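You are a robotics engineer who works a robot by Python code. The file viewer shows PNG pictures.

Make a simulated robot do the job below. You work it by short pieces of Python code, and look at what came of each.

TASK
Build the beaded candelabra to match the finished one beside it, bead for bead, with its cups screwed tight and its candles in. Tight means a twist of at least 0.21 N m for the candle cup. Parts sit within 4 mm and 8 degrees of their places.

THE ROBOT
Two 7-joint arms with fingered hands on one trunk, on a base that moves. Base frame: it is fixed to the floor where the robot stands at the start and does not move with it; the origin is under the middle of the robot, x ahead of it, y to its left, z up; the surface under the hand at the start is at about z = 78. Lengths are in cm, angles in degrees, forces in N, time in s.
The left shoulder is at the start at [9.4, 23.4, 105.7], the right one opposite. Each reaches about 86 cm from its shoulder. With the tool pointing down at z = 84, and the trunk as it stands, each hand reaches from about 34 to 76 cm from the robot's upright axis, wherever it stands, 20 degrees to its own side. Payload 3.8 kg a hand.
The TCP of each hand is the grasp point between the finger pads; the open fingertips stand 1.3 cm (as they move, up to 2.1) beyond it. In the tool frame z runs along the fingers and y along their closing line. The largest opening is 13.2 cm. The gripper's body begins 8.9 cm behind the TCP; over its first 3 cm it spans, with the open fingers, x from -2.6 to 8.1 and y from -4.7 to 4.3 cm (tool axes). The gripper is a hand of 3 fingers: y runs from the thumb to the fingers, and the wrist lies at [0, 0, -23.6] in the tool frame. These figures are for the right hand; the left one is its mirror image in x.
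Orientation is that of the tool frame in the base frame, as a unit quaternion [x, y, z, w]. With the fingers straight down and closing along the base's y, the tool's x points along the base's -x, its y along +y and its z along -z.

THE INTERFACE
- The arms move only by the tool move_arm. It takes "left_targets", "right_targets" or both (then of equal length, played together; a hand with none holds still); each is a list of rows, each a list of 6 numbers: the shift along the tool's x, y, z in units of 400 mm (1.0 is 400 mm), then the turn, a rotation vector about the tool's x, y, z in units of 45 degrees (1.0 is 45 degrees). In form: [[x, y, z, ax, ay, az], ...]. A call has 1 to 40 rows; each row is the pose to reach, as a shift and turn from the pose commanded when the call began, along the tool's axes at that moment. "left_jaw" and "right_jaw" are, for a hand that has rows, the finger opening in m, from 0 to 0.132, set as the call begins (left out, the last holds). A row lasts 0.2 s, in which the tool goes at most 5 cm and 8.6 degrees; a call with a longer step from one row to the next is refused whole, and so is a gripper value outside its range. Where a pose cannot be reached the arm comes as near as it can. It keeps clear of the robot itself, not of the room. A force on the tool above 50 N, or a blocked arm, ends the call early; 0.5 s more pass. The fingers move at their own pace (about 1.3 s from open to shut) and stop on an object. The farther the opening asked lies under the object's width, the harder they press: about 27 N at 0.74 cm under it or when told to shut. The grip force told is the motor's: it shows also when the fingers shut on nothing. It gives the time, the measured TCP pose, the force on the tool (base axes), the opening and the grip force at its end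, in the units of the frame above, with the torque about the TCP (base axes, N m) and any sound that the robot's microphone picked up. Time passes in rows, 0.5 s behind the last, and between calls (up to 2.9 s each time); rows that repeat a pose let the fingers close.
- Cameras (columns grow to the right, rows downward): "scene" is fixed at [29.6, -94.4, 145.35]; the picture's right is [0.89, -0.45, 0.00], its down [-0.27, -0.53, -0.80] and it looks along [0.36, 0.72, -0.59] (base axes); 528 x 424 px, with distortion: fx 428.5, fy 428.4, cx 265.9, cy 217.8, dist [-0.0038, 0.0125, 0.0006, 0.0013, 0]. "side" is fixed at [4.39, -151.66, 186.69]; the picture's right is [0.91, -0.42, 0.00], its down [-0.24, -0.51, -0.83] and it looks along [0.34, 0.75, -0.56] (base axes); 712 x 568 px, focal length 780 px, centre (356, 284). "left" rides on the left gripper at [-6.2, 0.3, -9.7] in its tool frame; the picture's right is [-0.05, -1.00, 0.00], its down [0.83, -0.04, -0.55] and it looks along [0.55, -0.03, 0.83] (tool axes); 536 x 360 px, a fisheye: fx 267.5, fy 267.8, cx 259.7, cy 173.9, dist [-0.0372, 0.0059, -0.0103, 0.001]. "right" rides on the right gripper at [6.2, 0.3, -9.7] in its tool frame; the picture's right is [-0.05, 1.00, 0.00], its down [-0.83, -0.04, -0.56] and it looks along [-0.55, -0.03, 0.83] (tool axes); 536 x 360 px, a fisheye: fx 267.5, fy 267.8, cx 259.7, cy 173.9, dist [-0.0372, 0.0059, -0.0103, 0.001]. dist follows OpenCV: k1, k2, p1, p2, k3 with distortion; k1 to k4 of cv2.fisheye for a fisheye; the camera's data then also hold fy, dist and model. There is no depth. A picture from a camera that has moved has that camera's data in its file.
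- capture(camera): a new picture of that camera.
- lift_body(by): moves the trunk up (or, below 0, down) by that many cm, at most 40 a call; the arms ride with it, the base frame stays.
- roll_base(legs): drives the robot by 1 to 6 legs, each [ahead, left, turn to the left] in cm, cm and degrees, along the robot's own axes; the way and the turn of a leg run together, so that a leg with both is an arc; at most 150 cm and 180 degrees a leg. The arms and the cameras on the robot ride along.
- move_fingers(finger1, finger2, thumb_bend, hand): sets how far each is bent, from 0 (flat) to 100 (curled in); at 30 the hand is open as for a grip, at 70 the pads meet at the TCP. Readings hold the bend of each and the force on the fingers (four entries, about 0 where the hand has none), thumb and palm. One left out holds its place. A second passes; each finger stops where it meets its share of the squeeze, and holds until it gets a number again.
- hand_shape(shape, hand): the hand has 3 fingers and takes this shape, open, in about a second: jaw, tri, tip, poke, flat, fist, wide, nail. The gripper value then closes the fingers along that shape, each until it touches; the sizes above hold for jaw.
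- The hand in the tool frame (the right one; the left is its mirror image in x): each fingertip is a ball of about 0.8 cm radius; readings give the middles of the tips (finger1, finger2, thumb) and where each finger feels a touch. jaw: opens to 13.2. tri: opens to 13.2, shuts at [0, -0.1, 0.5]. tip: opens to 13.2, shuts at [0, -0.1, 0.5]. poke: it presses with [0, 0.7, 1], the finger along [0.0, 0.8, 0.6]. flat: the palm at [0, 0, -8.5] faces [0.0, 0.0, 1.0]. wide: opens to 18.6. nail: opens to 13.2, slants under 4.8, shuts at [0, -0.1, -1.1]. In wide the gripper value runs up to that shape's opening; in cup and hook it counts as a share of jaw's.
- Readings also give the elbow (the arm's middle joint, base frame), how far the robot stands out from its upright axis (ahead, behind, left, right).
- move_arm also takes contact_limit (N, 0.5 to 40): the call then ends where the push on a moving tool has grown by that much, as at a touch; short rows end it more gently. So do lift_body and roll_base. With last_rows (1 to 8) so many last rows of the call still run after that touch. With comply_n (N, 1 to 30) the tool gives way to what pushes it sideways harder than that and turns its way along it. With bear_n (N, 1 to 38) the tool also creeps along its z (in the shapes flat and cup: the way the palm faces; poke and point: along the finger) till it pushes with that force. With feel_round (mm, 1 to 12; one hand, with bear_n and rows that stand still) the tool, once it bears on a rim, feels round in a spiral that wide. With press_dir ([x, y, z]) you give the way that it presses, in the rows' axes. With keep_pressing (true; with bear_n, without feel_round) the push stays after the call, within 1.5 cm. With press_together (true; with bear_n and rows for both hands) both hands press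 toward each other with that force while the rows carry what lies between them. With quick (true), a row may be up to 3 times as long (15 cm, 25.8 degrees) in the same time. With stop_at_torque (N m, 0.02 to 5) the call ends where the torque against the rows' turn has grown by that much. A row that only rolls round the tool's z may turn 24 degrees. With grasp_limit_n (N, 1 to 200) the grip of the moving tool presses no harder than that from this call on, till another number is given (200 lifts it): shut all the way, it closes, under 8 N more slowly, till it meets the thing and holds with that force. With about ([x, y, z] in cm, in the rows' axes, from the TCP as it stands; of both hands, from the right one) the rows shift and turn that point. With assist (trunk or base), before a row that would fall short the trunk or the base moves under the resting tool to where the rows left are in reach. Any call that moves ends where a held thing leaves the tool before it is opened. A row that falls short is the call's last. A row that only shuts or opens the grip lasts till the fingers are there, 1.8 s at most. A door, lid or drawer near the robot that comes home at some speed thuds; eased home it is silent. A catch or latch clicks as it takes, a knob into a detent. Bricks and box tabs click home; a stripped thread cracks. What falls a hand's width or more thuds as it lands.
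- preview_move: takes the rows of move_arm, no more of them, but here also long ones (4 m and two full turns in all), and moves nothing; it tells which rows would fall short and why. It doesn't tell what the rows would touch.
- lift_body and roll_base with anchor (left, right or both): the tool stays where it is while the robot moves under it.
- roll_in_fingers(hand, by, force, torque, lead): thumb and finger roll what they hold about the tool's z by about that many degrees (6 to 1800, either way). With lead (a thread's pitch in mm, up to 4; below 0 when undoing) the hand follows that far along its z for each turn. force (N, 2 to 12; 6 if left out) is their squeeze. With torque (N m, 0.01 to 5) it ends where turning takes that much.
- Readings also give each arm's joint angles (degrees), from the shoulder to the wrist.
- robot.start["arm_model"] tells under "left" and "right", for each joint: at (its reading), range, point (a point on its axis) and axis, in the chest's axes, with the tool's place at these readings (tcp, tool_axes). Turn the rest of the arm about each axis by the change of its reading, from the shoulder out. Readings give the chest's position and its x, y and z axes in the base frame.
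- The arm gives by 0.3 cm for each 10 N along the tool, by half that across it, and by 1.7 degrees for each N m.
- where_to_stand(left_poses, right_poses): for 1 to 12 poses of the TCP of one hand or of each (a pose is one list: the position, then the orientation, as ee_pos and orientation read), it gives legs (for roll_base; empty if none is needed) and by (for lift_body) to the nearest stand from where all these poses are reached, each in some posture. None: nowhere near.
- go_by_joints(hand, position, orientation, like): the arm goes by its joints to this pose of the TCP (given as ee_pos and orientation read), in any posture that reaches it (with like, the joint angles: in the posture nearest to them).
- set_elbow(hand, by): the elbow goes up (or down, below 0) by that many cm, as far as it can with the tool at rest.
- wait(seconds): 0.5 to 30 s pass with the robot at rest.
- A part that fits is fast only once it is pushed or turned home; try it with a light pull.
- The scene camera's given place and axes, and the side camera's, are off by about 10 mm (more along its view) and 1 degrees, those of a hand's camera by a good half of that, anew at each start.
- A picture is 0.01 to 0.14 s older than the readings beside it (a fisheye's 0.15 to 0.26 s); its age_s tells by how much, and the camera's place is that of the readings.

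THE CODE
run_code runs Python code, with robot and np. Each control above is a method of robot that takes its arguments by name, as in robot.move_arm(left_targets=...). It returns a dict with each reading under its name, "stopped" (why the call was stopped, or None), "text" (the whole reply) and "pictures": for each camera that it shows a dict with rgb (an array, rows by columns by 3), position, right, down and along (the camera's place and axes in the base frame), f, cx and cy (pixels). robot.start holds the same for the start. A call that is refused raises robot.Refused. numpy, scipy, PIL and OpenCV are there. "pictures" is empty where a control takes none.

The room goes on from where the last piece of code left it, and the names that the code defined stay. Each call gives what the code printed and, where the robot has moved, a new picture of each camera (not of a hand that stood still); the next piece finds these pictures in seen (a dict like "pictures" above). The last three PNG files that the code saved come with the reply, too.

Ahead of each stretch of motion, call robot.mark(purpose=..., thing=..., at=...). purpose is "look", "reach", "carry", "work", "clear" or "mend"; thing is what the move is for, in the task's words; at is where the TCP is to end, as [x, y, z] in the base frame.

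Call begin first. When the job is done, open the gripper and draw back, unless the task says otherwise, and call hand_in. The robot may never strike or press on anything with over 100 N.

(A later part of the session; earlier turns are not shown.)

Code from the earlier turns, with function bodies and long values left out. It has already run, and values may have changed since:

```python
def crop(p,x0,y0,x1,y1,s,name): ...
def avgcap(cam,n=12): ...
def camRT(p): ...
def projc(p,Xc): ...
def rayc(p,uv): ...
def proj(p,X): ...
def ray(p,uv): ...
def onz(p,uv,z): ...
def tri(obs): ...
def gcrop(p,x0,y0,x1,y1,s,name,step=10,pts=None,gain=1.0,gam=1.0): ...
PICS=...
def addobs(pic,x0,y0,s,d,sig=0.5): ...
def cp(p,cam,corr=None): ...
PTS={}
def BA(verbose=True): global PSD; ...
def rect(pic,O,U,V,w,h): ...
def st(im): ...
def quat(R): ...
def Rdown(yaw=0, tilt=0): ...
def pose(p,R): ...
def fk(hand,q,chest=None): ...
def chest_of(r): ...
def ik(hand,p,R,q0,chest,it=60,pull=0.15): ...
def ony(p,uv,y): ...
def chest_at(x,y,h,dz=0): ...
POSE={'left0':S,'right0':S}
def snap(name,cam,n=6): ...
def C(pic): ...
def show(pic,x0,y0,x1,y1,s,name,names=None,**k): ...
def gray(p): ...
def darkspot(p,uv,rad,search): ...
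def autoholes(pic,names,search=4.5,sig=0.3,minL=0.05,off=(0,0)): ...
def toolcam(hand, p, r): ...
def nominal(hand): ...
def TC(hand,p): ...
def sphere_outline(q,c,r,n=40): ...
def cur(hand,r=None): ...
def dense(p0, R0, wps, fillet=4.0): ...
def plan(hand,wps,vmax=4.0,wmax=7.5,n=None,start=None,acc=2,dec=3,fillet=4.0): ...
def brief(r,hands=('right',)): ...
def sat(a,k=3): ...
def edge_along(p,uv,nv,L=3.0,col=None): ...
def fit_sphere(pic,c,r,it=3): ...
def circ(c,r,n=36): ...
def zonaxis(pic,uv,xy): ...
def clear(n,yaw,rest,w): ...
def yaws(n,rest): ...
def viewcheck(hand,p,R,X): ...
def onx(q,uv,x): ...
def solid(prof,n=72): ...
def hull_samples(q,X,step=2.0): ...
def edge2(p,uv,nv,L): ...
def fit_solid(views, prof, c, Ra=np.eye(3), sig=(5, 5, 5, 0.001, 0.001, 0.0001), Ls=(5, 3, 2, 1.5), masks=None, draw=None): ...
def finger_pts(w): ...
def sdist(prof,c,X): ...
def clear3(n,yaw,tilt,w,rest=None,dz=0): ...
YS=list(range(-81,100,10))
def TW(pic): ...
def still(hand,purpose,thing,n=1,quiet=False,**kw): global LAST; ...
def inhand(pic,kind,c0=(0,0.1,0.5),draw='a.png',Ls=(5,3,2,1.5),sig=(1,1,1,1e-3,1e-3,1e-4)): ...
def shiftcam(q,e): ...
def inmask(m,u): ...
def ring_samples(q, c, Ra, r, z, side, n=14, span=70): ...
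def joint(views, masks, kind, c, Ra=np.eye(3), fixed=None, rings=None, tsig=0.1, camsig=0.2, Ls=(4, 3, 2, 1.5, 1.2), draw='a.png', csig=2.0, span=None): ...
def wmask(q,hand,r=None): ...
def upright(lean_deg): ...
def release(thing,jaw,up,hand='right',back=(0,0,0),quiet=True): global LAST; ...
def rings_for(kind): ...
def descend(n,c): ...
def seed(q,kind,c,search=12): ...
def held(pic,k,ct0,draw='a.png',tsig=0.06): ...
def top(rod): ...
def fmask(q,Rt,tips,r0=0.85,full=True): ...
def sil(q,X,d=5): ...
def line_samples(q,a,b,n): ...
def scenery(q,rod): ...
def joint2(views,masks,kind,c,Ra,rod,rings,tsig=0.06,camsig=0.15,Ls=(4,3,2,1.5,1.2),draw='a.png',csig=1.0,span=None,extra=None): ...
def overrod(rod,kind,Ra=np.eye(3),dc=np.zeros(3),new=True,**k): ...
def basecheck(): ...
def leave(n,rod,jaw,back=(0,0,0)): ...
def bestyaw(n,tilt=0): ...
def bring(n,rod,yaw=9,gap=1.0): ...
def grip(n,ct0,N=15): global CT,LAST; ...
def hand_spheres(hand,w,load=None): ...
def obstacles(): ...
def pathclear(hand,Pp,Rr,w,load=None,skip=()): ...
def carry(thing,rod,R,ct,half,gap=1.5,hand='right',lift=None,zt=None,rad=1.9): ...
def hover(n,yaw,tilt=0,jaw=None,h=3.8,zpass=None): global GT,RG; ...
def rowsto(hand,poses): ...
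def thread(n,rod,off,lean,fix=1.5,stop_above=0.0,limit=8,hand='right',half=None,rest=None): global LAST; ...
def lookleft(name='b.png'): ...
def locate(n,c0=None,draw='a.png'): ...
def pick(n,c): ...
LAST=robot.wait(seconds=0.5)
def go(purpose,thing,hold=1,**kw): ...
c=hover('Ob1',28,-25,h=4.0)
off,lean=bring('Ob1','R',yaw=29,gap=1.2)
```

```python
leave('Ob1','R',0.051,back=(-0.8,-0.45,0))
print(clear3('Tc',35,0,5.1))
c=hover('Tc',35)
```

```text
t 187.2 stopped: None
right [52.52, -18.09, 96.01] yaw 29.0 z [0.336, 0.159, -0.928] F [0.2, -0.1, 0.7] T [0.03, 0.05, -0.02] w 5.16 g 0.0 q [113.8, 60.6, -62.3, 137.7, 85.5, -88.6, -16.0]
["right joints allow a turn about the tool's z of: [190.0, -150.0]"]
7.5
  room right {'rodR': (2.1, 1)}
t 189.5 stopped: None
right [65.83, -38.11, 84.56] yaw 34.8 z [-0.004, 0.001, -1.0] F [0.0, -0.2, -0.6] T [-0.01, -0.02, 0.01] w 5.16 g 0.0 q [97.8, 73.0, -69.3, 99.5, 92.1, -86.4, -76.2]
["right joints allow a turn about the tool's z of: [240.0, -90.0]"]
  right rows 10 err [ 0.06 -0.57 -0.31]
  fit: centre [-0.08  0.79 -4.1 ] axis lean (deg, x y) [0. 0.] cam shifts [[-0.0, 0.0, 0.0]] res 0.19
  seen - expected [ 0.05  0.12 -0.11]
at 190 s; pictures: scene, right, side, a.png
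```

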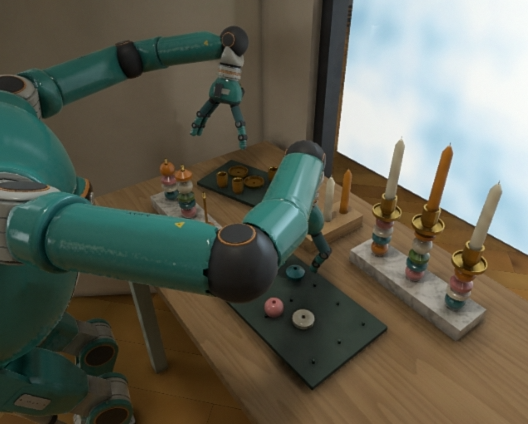

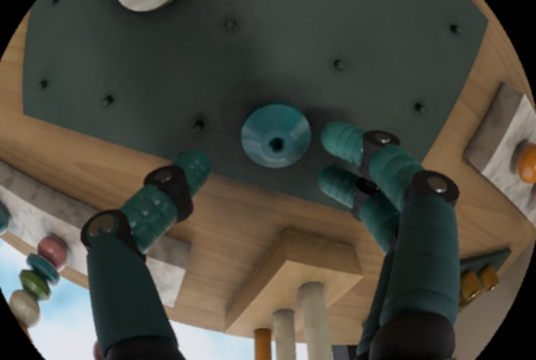

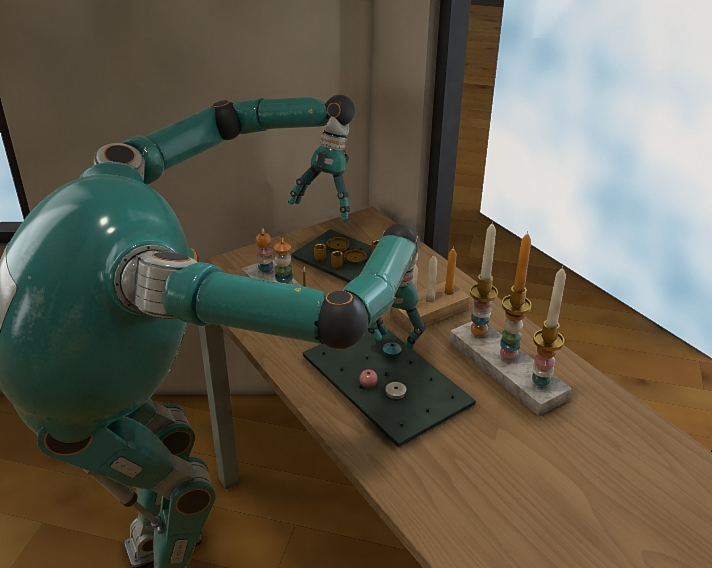

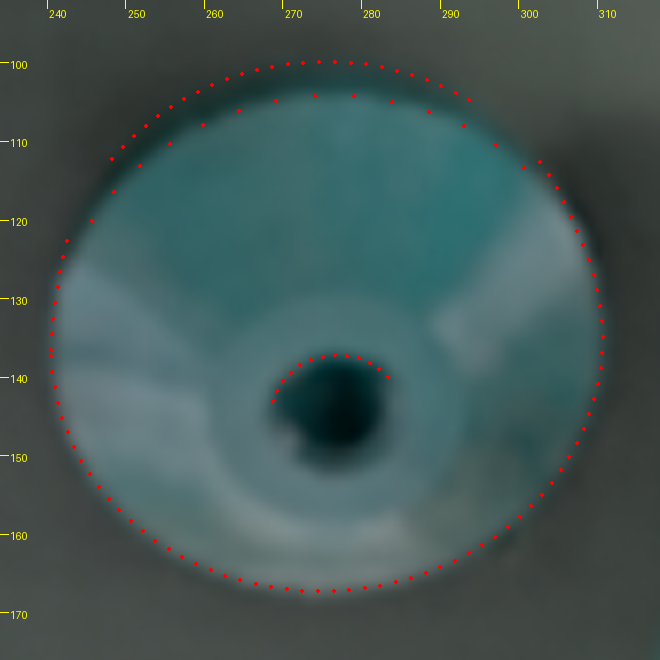

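```python
pick('Tc',c)
off,lean=bring('Tc','R',yaw=40,gap=1.0)
```

```text
t 190.7 stopped: None
right [65.87, -37.17, 81.07] yaw 35.3 z [-0.004, -0.001, -1.0] F [-1.0, -0.3, -0.4] T [0.01, 0.03, -0.03] w 5.16 g 0.1 q [94.9, 70.4, -70.4, 99.0, 89.0, -83.3, -75.3]
["right joints allow a turn about the tool's z of: [240.0, -90.0]"]
  right rows 4 err [0.05 0.25 0.11]
  fit: centre [ 0.16  0.03 -0.74] axis lean (deg, x y) [0. 0.] cam shifts [[-0.0, 0.0, 0.0]] res 0.46
  before closing, tool frame [-0.16 -0.07  0.73]
t 192.2 stopped: None
right [65.89, -37.18, 81.08] yaw 35.3 z [-0.004, -0.001, -1.0] F [-0.2, 0.1, 0.3] T [0.0, 0.01, 0.01] w 3.13 g 11.3 q [94.9, 70.4, -70.4, 99.0, 89.0, -83.3, -75.3]
["right joints allow a turn about the tool's z of: [240.0, -90.0]"]
  tips [[1.16, 2.52, 0.5], [-1.13, 2.22, 0.53], [0.02, -2.47, 0.39]] ff [4.4, 3.5, 0.0, 0.1, 7.7, 0.0]
  fit: centre [-0.17 -0.08 -0.46] axis lean (deg, x y) [-0.74  0.42] cam shifts [[0.0, 0.0, -0.0]] res 0.11
  held, tool frame [0.18 0.03 0.46]
  room right {'rodR': (1.0, 11)}
t 195.0 stopped: None
right [53.83, -17.14, 95.91] yaw 40.0 z [0.003, -0.003, -1.0] F [0.5, -0.2, 0.3] T [0.0, 0.01, -0.02] w 3.11 g 15.5 q [118.8, 52.3, -65.9, 115.3, 104.2, -96.8, -39.3]
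["right joints allow a turn about the tool's z of: [220.0, -130.0]"]
  right rows 12 err [ 0.02  0.26 -0.24]
  fit: from rod tip [-0.    0.06  2.55] lean [-1.66 -1.44] cams [[-0.08, -0.24, 0.38], [-0.12, 0.04, 0.05]] res 0.20
at 195 s; pictures: scene, right, side, c.png, a.png
```

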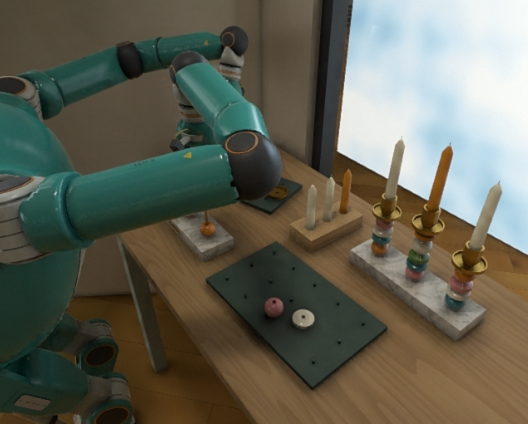

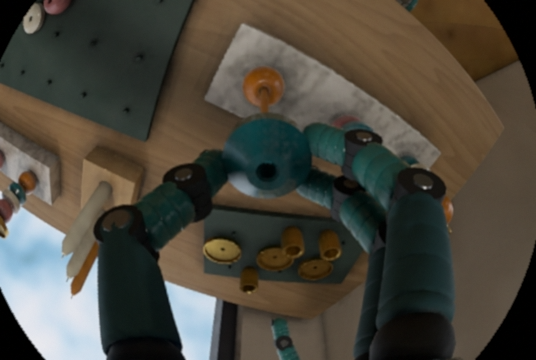

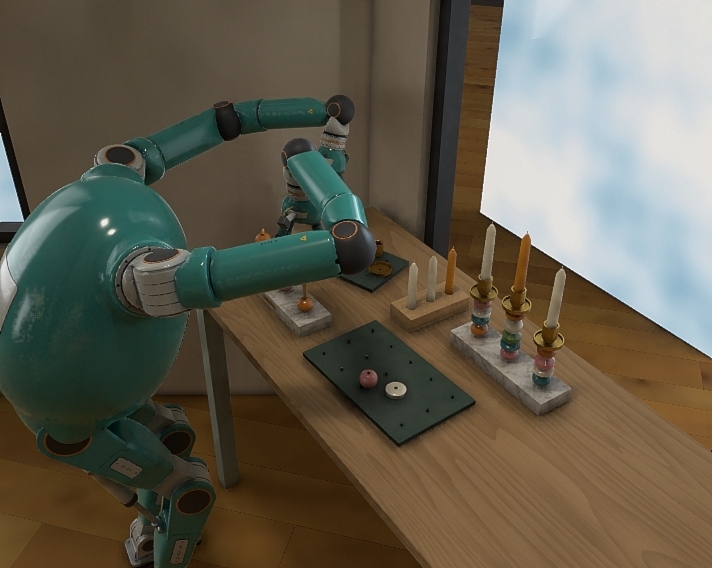

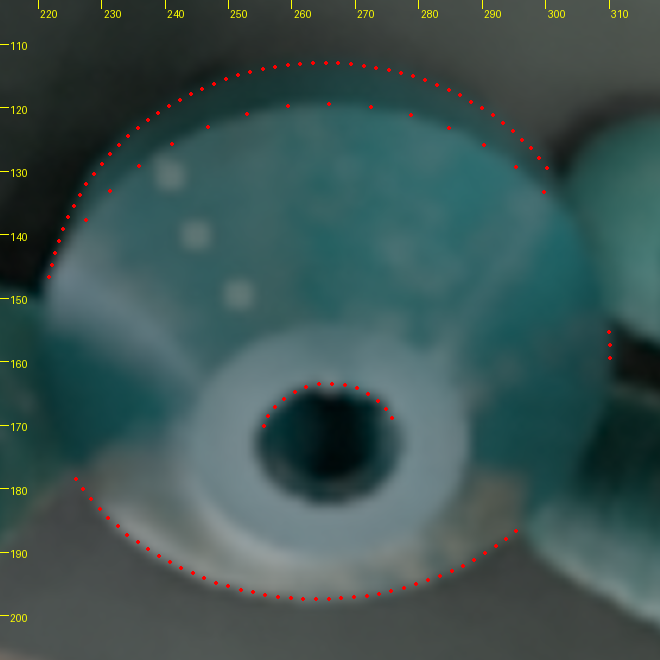

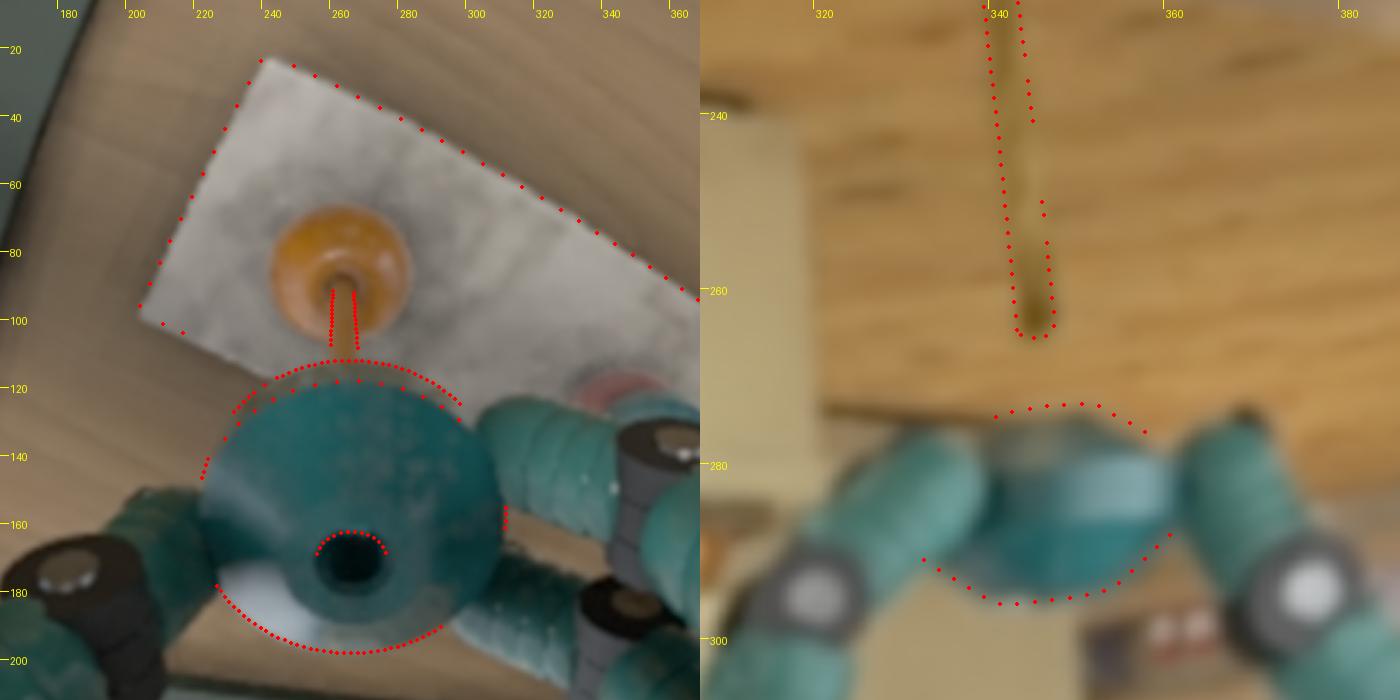

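```python
left=thread('Tc','R',off,lean*0.6,fix=1.0)
if left<0.6:
    leave('Tc','R',0.052); lookleft()
    print([clear3('Wd2',y,0,5.2) for y in YS])
    c=hover('Wd2',bestyaw('Wd2'))
```

```text
t 200.2 stopped: None
right [53.85, -17.21, 86.17] yaw 40.0 z [-0.015, -0.016, -1.0] F [1.3, 0.7, 6.8] T [-0.05, -0.01, 0.0] w 3.13 g 15.2 q [108.4, 49.4, -72.8, 116.8, 92.1, -90.0, -39.1]
["right joints allow a turn about the tool's z of: [210.0, -130.0]"]
  still to go 0.22
t 203.4 stopped: None
right [53.77, -17.25, 95.5] yaw 40.0 z [-0.015, -0.016, -1.0] F [-0.2, -0.7, 0.4] T [0.02, 0.0, 0.01] w 5.05 g 0.1 q [116.5, 51.1, -65.4, 114.4, 103.5, -97.7, -39.5]
["right joints allow a turn about the tool's z of: [220.0, -130.0]"]
[2.4, 2.9, 3.4, 2.9, 2.5, 1.9, 1.4, 0.8, 0.1, -0.6, -1.1, -1.2, -0.8, -1.1, -1.2, -0.8, -0.2, 0.5, 1.1]
  yaw -21 room 1.4
  room right {'rodR': (2.0, 1)}
t 206.5 stopped: None
right [61.01, -48.74, 84.47] yaw -21.0 z [-0.002, 0.0, -1.0] F [0.2, -0.4, -0.7] T [0.03, 0.03, 0.0] w 5.05 g 0.0 q [90.3, 90.8, -69.9, 106.1, 95.5, -79.6, -32.1]
["right joints allow a turn about the tool's z of: [200.0, -140.0]"]
  right rows 12 err [ 0.13 -0.02 -0.07]
  fit: centre [ 0.05  0.21 -4.39] axis lean (deg, x y) [-0. -0.] cam shifts [[-0.0, 0.0, -0.0]] res 0.35
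  seen - expected [0.14 0.07 0.06]
at 206 s; pictures: scene, right, side, b.png, a.png
```

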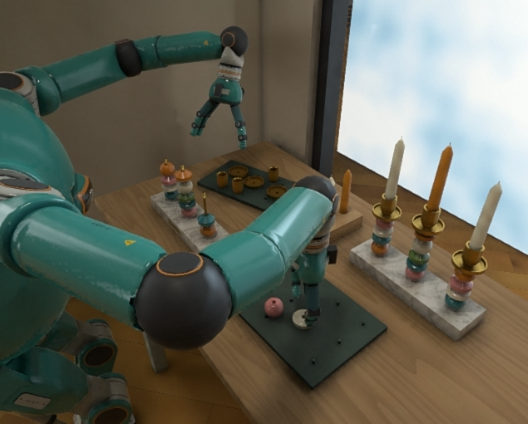

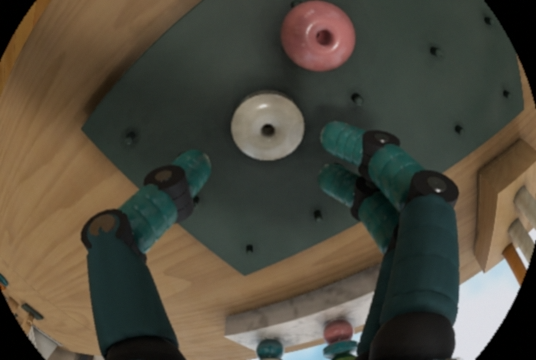

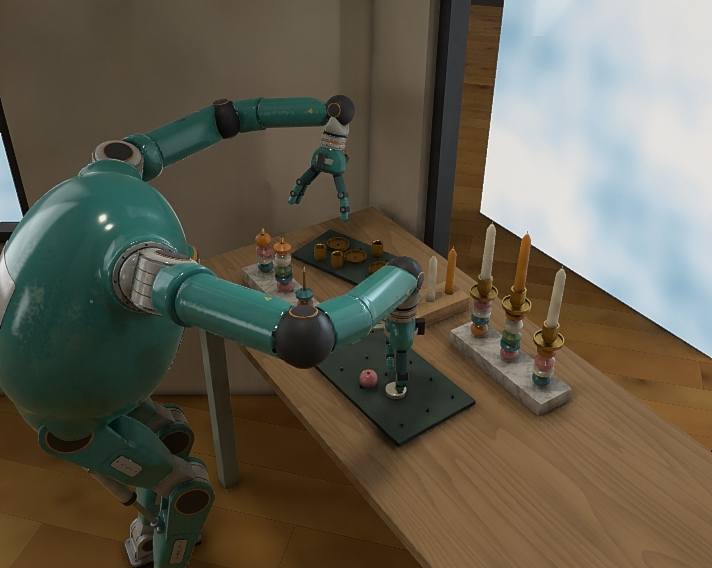

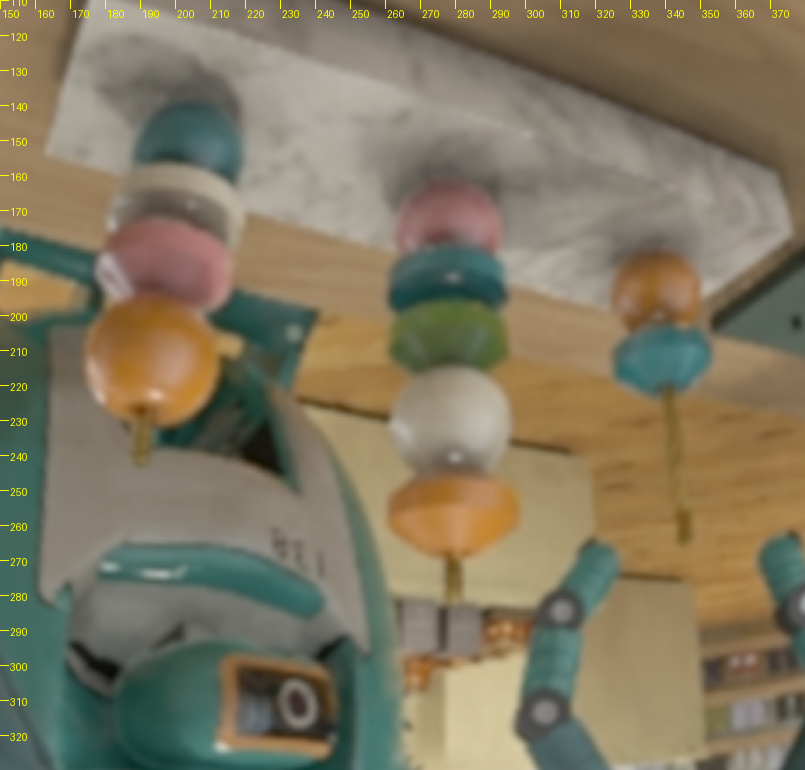

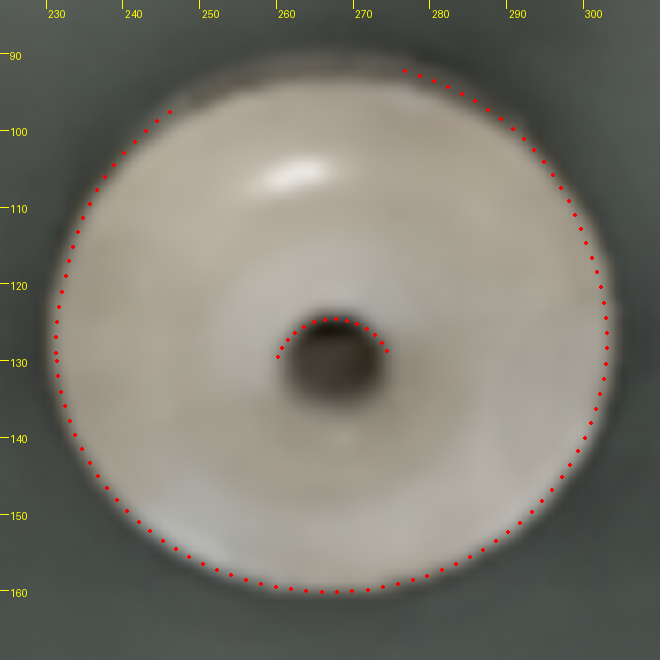

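```python
pick('Wd2',c)
off,lean=bring('Wd2','R',yaw=35,gap=1.0)
```

```text
t 208.4 stopped: None
right [60.93, -48.63, 80.82] yaw -21.0 z [0.006, -0.003, -1.0] F [-0.1, 0.6, 0.7] T [0.02, 0.0, 0.03] w 5.05 g 0.0 q [86.7, 89.1, -71.1, 106.1, 92.0, -75.3, -31.1]
["right joints allow a turn about the tool's z of: [200.0, -140.0]"]
  right rows 8 err [-0.08  0.02  0.02]
  fit: centre [ 0.01  0.21 -0.91] axis lean (deg, x y) [-0.  0.] cam shifts [[0.0, -0.0, 0.0]] res 0.10
  before closing, tool frame [0.07 0.2  0.91]
t 209.9 stopped: None
right [60.91, -48.65, 80.8] yaw -21.0 z [0.006, -0.003, -1.0] F [0.2, -0.3, -0.2] T [0.02, 0.0, 0.0] w 3.28 g 14.9 q [86.6, 89.1, -71.1, 106.1, 92.0, -75.3, -31.1]
["right joints allow a turn about the tool's z of: [200.0, -140.0]"]
  tips [[1.23, 2.52, 0.5], [-1.11, 2.29, 0.52], [0.07, -2.55, 0.35]] ff [7.3, 6.6, 0.1, 0.0, 13.8, 0.1]
  fit: centre [-0.01  0.14 -0.62] axis lean (deg, x y) [-1.43  0.94] cam shifts [[0.0, -0.0, -0.0]] res 0.11
  held, tool frame [0.07 0.13 0.62]
  room right {'rodR': (1.0, 13)}
t 213.2 stopped: None
right [53.88, -17.73, 95.99] yaw 34.7 z [-0.006, 0.0, -1.0] F [-0.1, 0.2, -1.1] T [-0.03, 0.01, 0.0] w 3.28 g 14.7 q [115.8, 52.3, -64.4, 115.2, 103.4, -97.4, -34.7]
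["right joints allow a turn about the tool's z of: [210.0, -140.0]"]
  right rows 14 err [ 0.11 -0.18  0.23]
  fit: from rod tip [ 0.09 -0.12  2.06] lean [-0.41  0.52] cams [[-0.12, -0.01, 0.04], [-0.13, 0.0, 0.09]] res 0.19
at 213 s; pictures: scene, right, side, c.png, a.png
```

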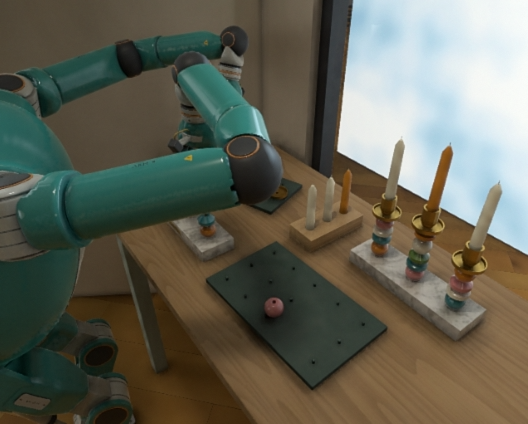

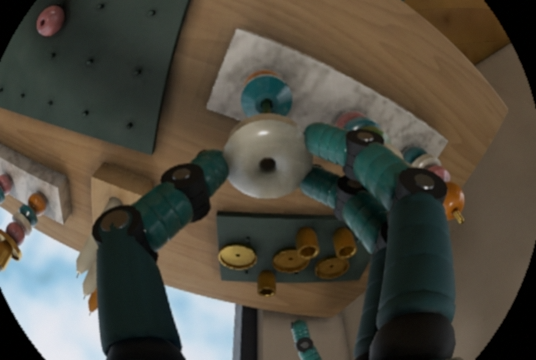

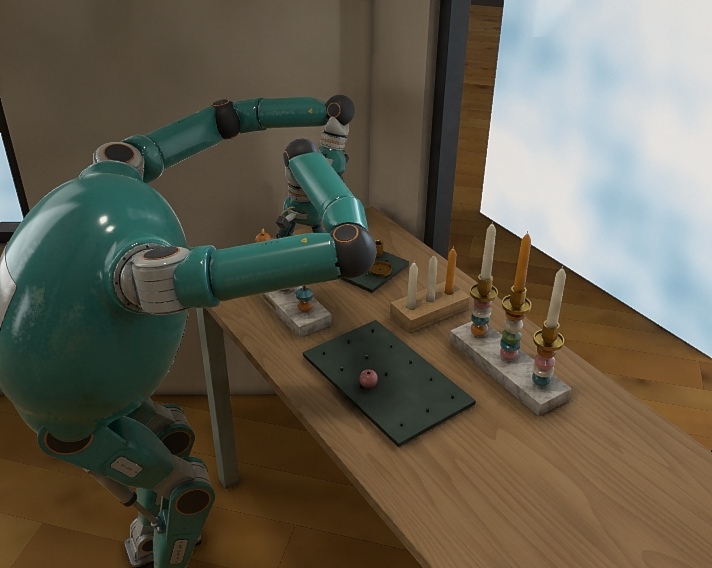

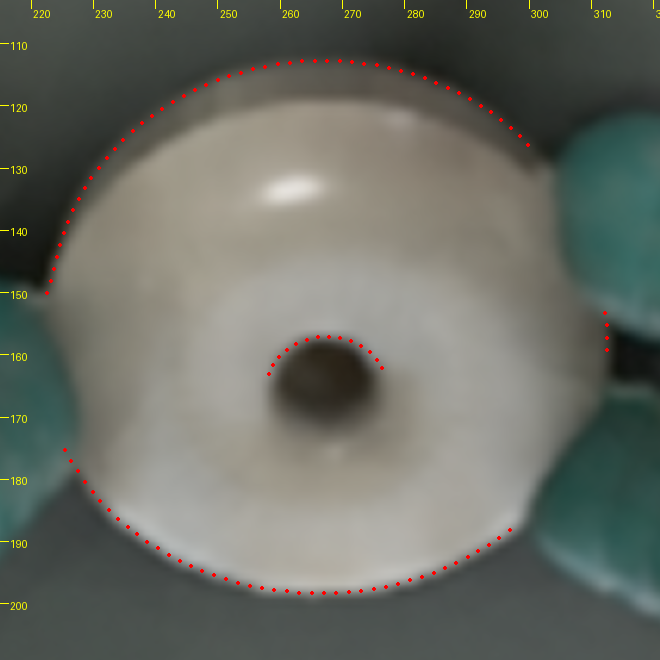

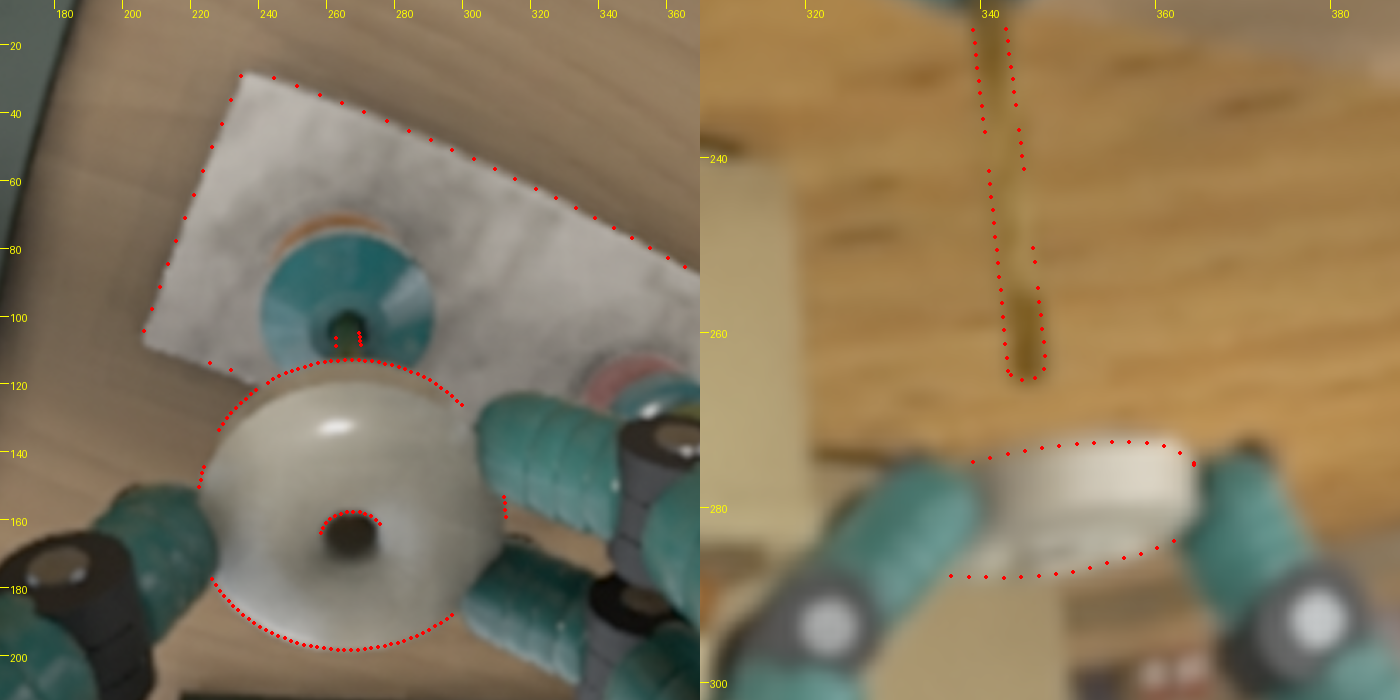

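```python
left=thread('Wd2','R',off,lean,stop_above=0.12)
if left<0.6:
    leave('Wd2','R',0.050); lookleft()
    c=hover('Pb2',30)
```

```text
t 217.4 stopped: None
right [53.81, -17.59, 88.73] yaw 34.7 z [-0.006, 0.0, -1.0] F [0.9, -0.6, -1.0] T [0.01, -0.03, 0.01] w 3.27 g 14.6 q [108.5, 50.6, -68.8, 117.9, 94.1, -92.4, -33.7]
["right joints allow a turn about the tool's z of: [200.0, -130.0]"]
  still to go 0.04
t 219.6 stopped: None
right [53.78, -17.65, 95.65] yaw 34.7 z [-0.006, 0.005, -1.0] F [-0.3, -0.5, -1.2] T [-0.04, -0.02, -0.04] w 4.92 g 0.0 q [114.6, 52.0, -64.2, 115.7, 102.6, -97.3, -34.4]
["right joints allow a turn about the tool's z of: [210.0, -140.0]"]
  room right {'rodR': (2.0, 1)}
t 222.2 stopped: None
right [57.15, -44.13, 85.42] yaw 30.4 z [0.002, -0.001, -1.0] F [-0.5, 0.4, 0.4] T [0.0, -0.01, -0.01] w 4.93 g 0.1 q [87.4, 91.3, -64.1, 118.4, 94.1, -81.6, -71.6]
["right joints allow a turn about the tool's z of: [240.0, -100.0]"]
  right rows 11 err [0.09 0.05 0.15]
  fit: centre [ 0.09  0.07 -4.59] axis lean (deg, x y) [0. 0.] cam shifts [[-0.0, -0.0, 0.0]] res 0.20
  seen - expected [ 0.24  0.   -0.14]
at 222 s; pictures: scene, right, side, b.png, a.png
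```

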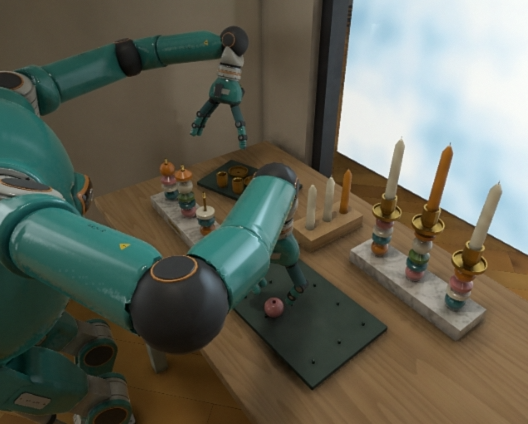

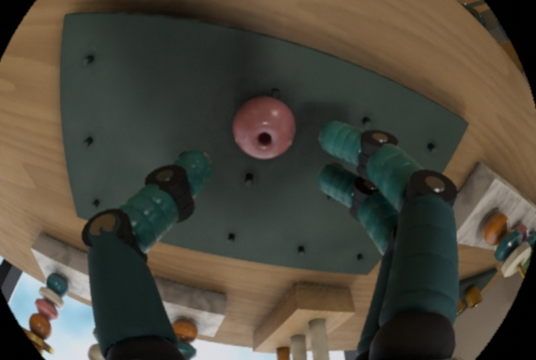

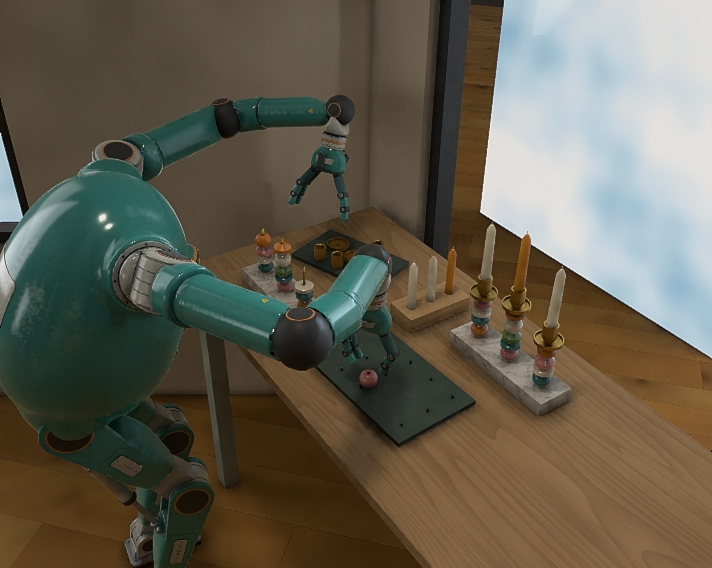

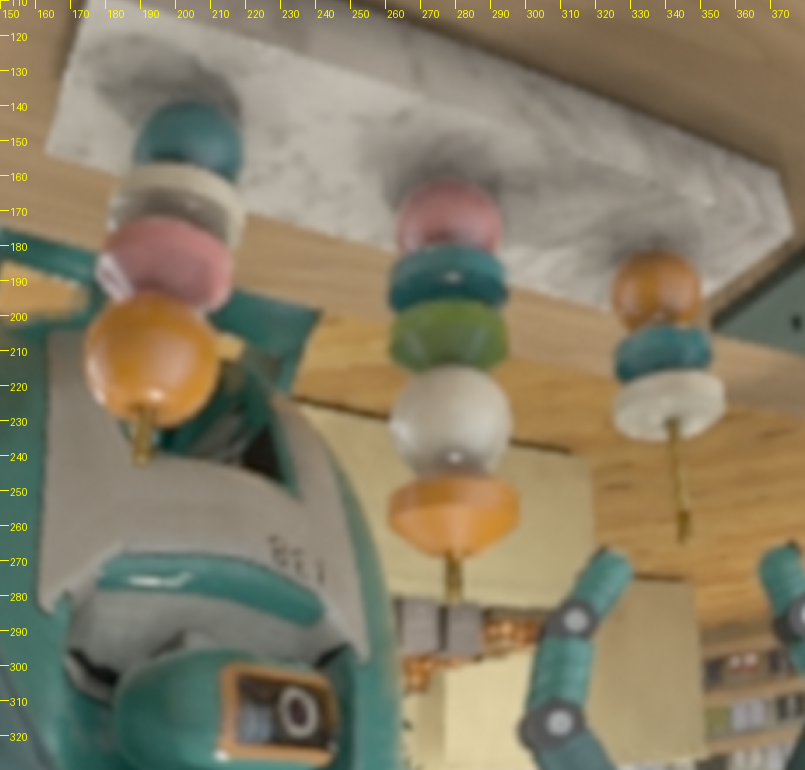

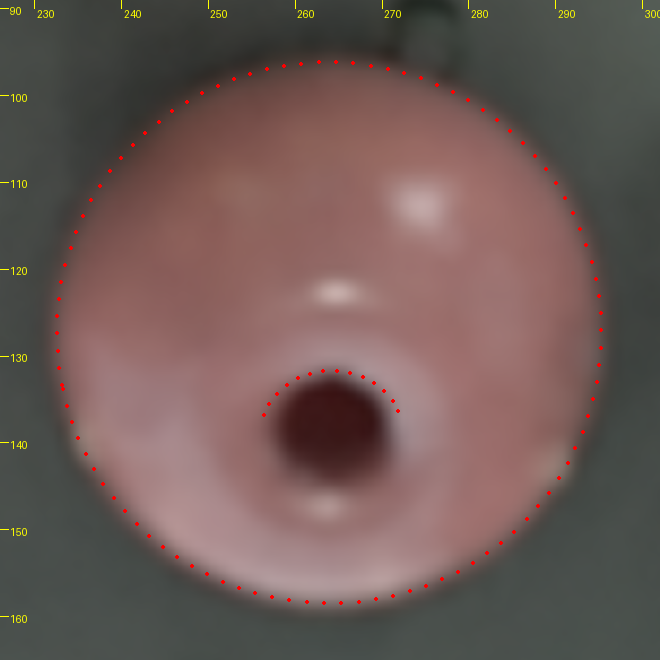

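```python
pick('Pb2',c)
off,lean=bring('Pb2','R',yaw=33,gap=1.0)
```

```text
t 223.6 stopped: None
right [57.24, -44.14, 81.28] yaw 30.0 z [0.002, 0.001, -1.0] F [-0.7, 0.7, -0.4] T [0.02, -0.06, -0.01] w 4.93 g 0.0 q [83.1, 88.9, -66.0, 117.1, 89.4, -77.3, -70.8]
["right joints allow a turn about the tool's z of: [240.0, -100.0]"]
  right rows 5 err [-0.06  0.04 -0.05]
  fit: centre [-0.25  0.36 -0.31] axis lean (deg, x y) [0. 0.] cam shifts [[0.0, -0.0, -0.0]] res 0.20
  before closing, tool frame [0.04 0.44 0.31]
t 225.2 stopped: None
right [57.23, -44.16, 81.28] yaw 30.0 z [0.002, 0.001, -1.0] F [0.3, 0.5, 0.8] T [0.03, 0.01, 0.02] w 3.02 g 15.8 q [83.1, 88.9, -66.0, 117.2, 89.3, -77.3, -70.8]
["right joints allow a turn about the tool's z of: [240.0, -100.0]"]
  tips [[1.21, 2.32, 0.52], [-1.16, 2.03, 0.49], [0.01, -2.3, 0.39]] ff [6.6, 6.0, 0.0, 0.0, 12.5, 0.0]
  fit: centre [-0.18  0.12 -0.09] axis lean (deg, x y) [-0.08  0.34] cam shifts [[0.0, 0.0, -0.0]] res 0.18
  held, tool frame [0.1  0.2  0.09]
  room right {'rodR': (1.0, 12)}
t 228.3 stopped: None
right [54.03, -17.38, 96.47] yaw 33.0 z [0.0, 0.0, -1.0] F [0.2, 0.2, -1.0] T [0.01, -0.02, -0.03] w 2.95 g 15.5 q [116.2, 51.7, -64.6, 114.6, 103.2, -97.6, -32.9]
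["right joints allow a turn about the tool's z of: [210.0, -140.0]"]
  right rows 13 err [0.19 0.22 0.3 ]
  fit: from rod tip [0.35 0.25 3.06] lean [-1.82  0.26] cams [[-0.08, -0.09, 0.14], [-0.12, 0.01, 0.04]] res 0.20
at 228 s; pictures: scene, right, side, c.png, a.png
```

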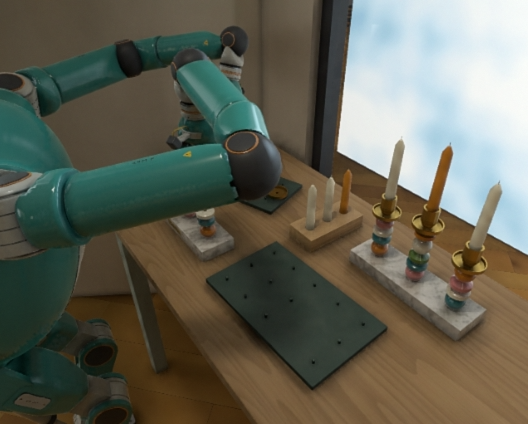

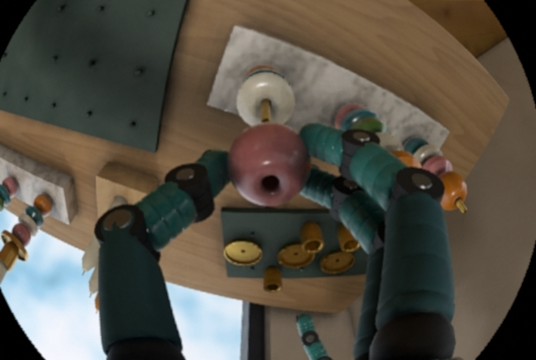

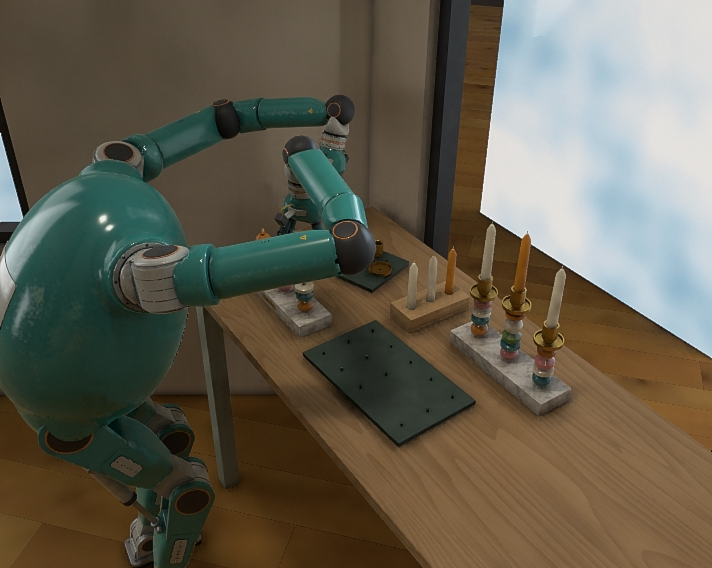

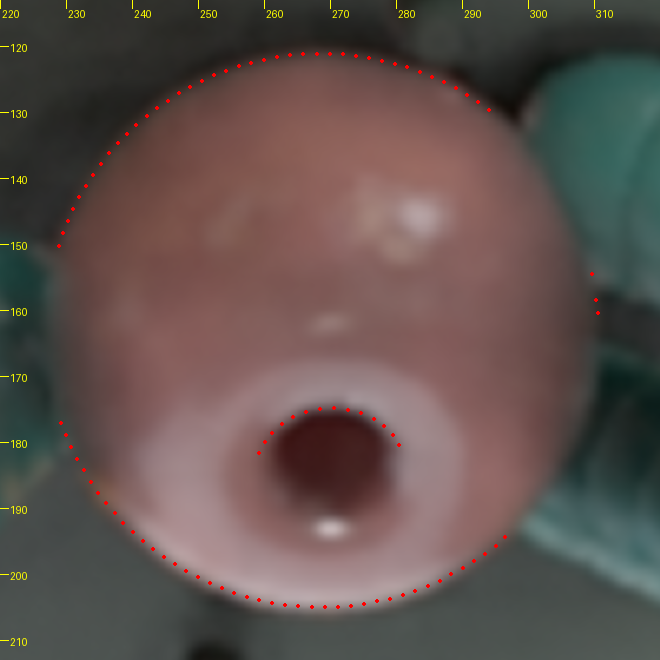

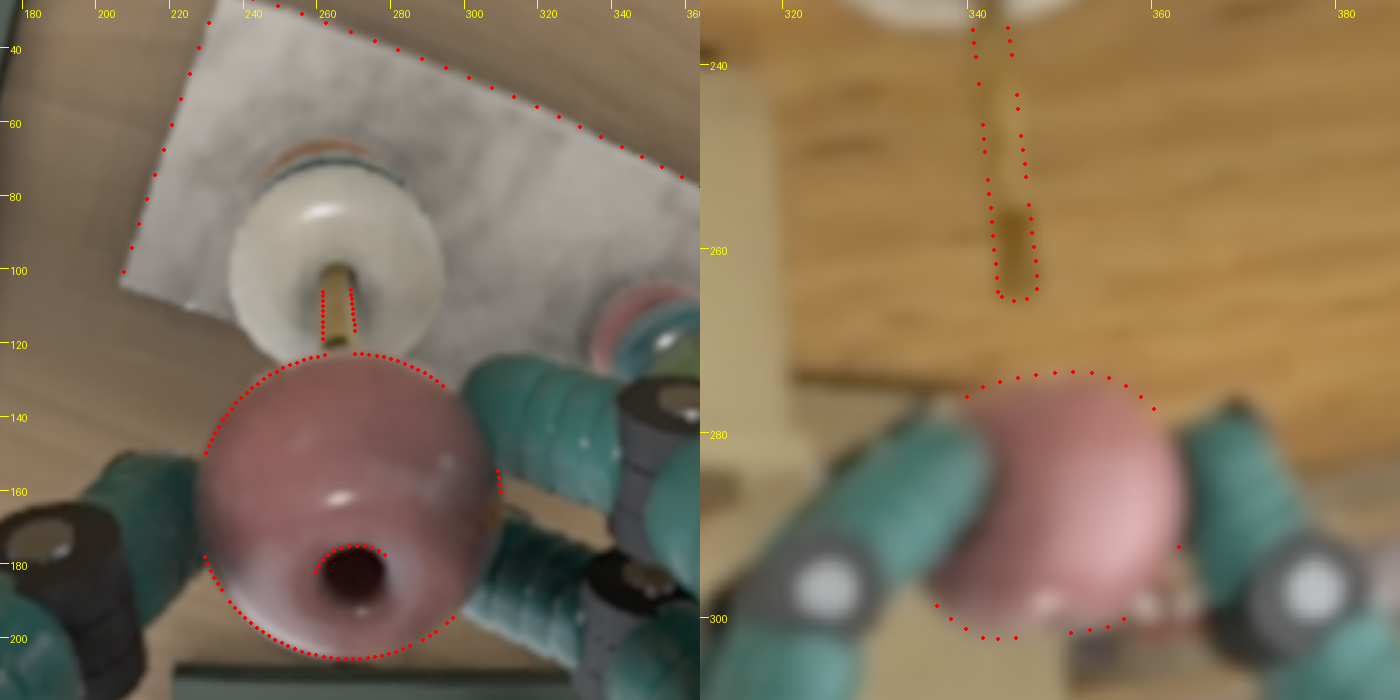

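```python
left=thread('Pb2','R',off,lean*0.6,fix=1.0,stop_above=0.1)
if left<0.6:
    leave('Pb2','R',0.050); lookleft()
    snap('right6','right'); snap('left6','left')
    show('right6',0,0,536,360,2.3,'a.png',step=20,names=['pan1','pan2','pan3','cup1','cup2','cup3','t2a','t2b','t2c','t2d','wFR','wBR','wFL','wBL','tA','tD','kA','kB','rRt'])
```

```text
t 231.9 stopped: None
right [53.93, -17.6, 90.52] yaw 32.8 z [-0.016, 0.004, -1.0] F [4.0, 4.7, 1.4] T [-0.01, 0.02, -0.02] w 2.95 g 15.2 q [109.6, 51.2, -67.7, 117.2, 96.6, -93.4, -32.6]
["right joints allow a turn about the tool's z of: [210.0, -140.0]"]
  still to go -0.06
t 235.0 stopped: None
right [53.4, -17.73, 95.73] yaw 32.9 z [-0.018, 0.003, -1.0] F [-0.2, 0.6, -0.6] T [-0.03, 0.03, 0.0] w 5.05 g 0.1 q [114.3, 52.1, -63.7, 115.6, 103.1, -97.9, -32.6]
["right joints allow a turn about the tool's z of: [210.0, -140.0]"]
at 235 s; pictures: scene, right, side, b.png, a.png
```

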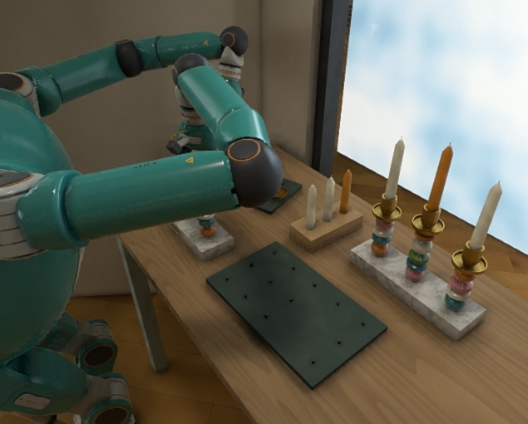

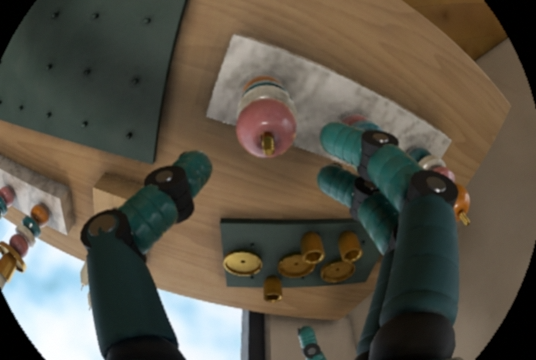

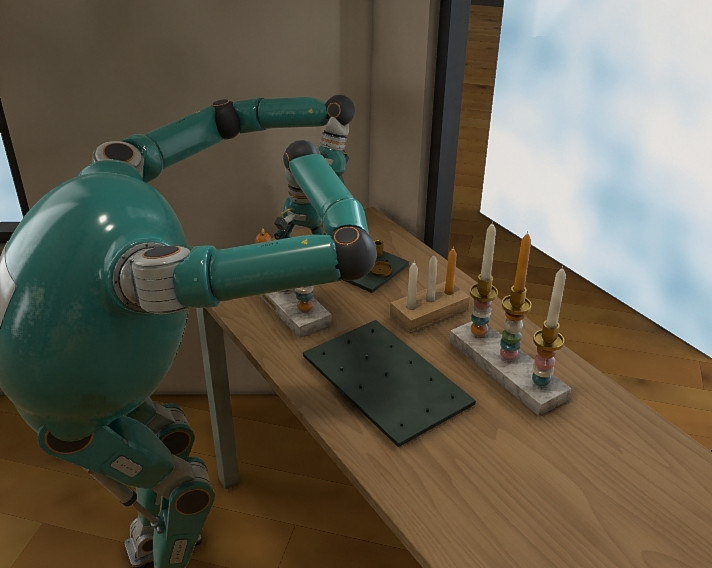

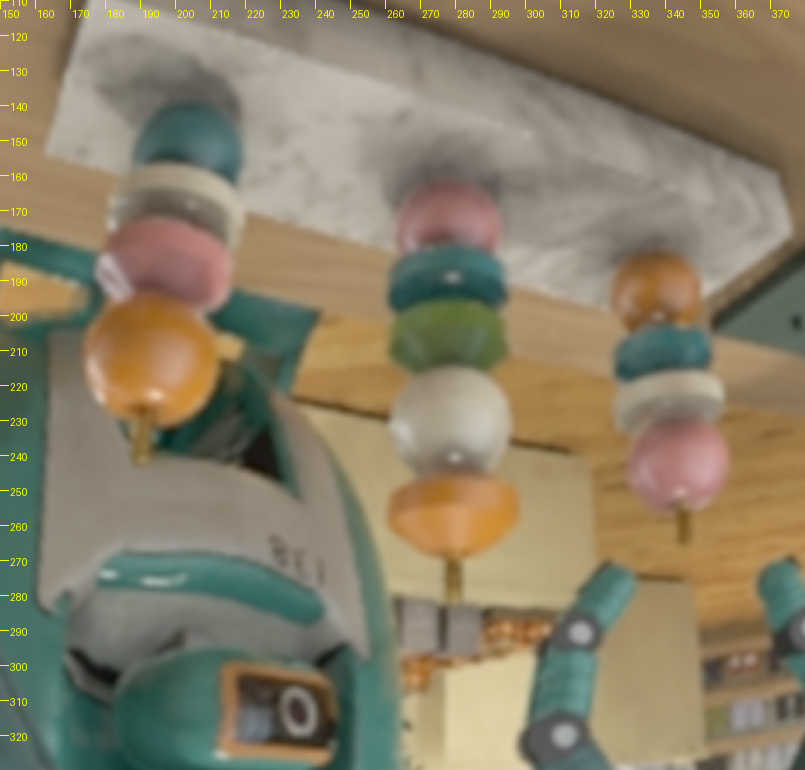

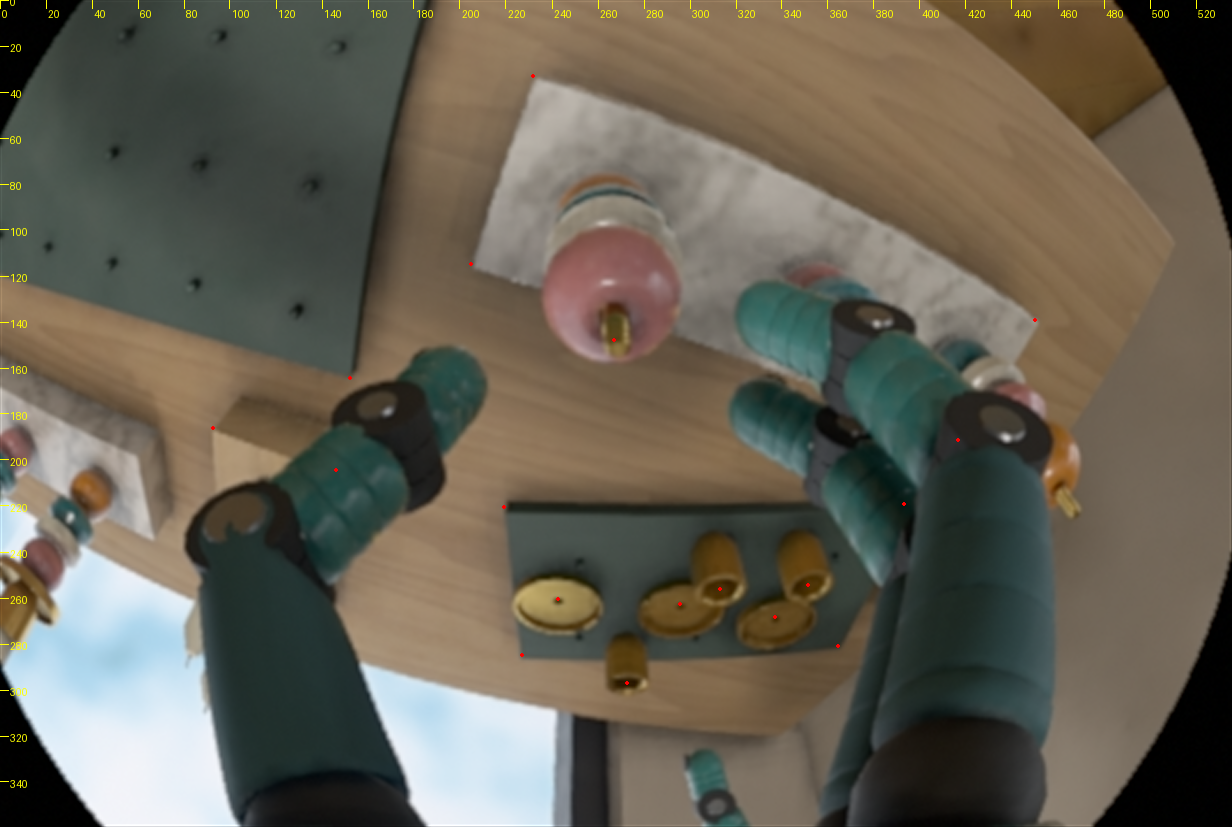

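```python
for n in ['pan1','pan2','pan3','cup1','cup2','cup3','t2a','t2c']: print(n,PTS[n],PSD[n])
show('right6',212,210,392,310,7,'a.png',names=['pan1','pan2','pan3','cup1','cup2','cup3','t2a','t2b','t2c','t2d'])
show('left6',230,0,480,90,5,'b.png',names=['pan1','pan2','pan3','cup1','cup2','cup3','t2a','t2b','t2c','t2d'])
show('left6',140,75,400,330,4.5,'c.png',names=['wFL','wFR','wBL','wBR','rLt','rMt','rRt','tA'])
print(PICS['left6'][1]['position'],PICS['left4'][1]['position'],LAST['left_ee_pos'],POSE['left4']['left_ee_pos'])
```

```text
pan1 [72.54  7.58 80.04] [0.16 0.23 0.17]
pan2 [74.09  0.16 80.04] [0.17 0.25 0.17]
pan3 [77.47 -7.39 80.04] [0.12 0.14 0.16]
cup1 [65.95  3.51 83.48] [0.12 0.14 0.16]
cup2 [68.5  -1.32 83.49] [0.11 0.14 0.16]
cup3 [79.95 -0.65 83.48] [0.18 0.25 0.17]
t2a [60.25  9.23 79.25] [0.14 0.22 0.17]
t2c [86.27 -6.14 79.25] [0.17 0.18 0.17]
[ 73.79   8.27 101.59] [ 73.57   8.29 101.59] [65.8, 2.89, 94.83] [65.81, 3.06, 94.78]
at 235 s; pictures: a.png, b.png, c.png
```

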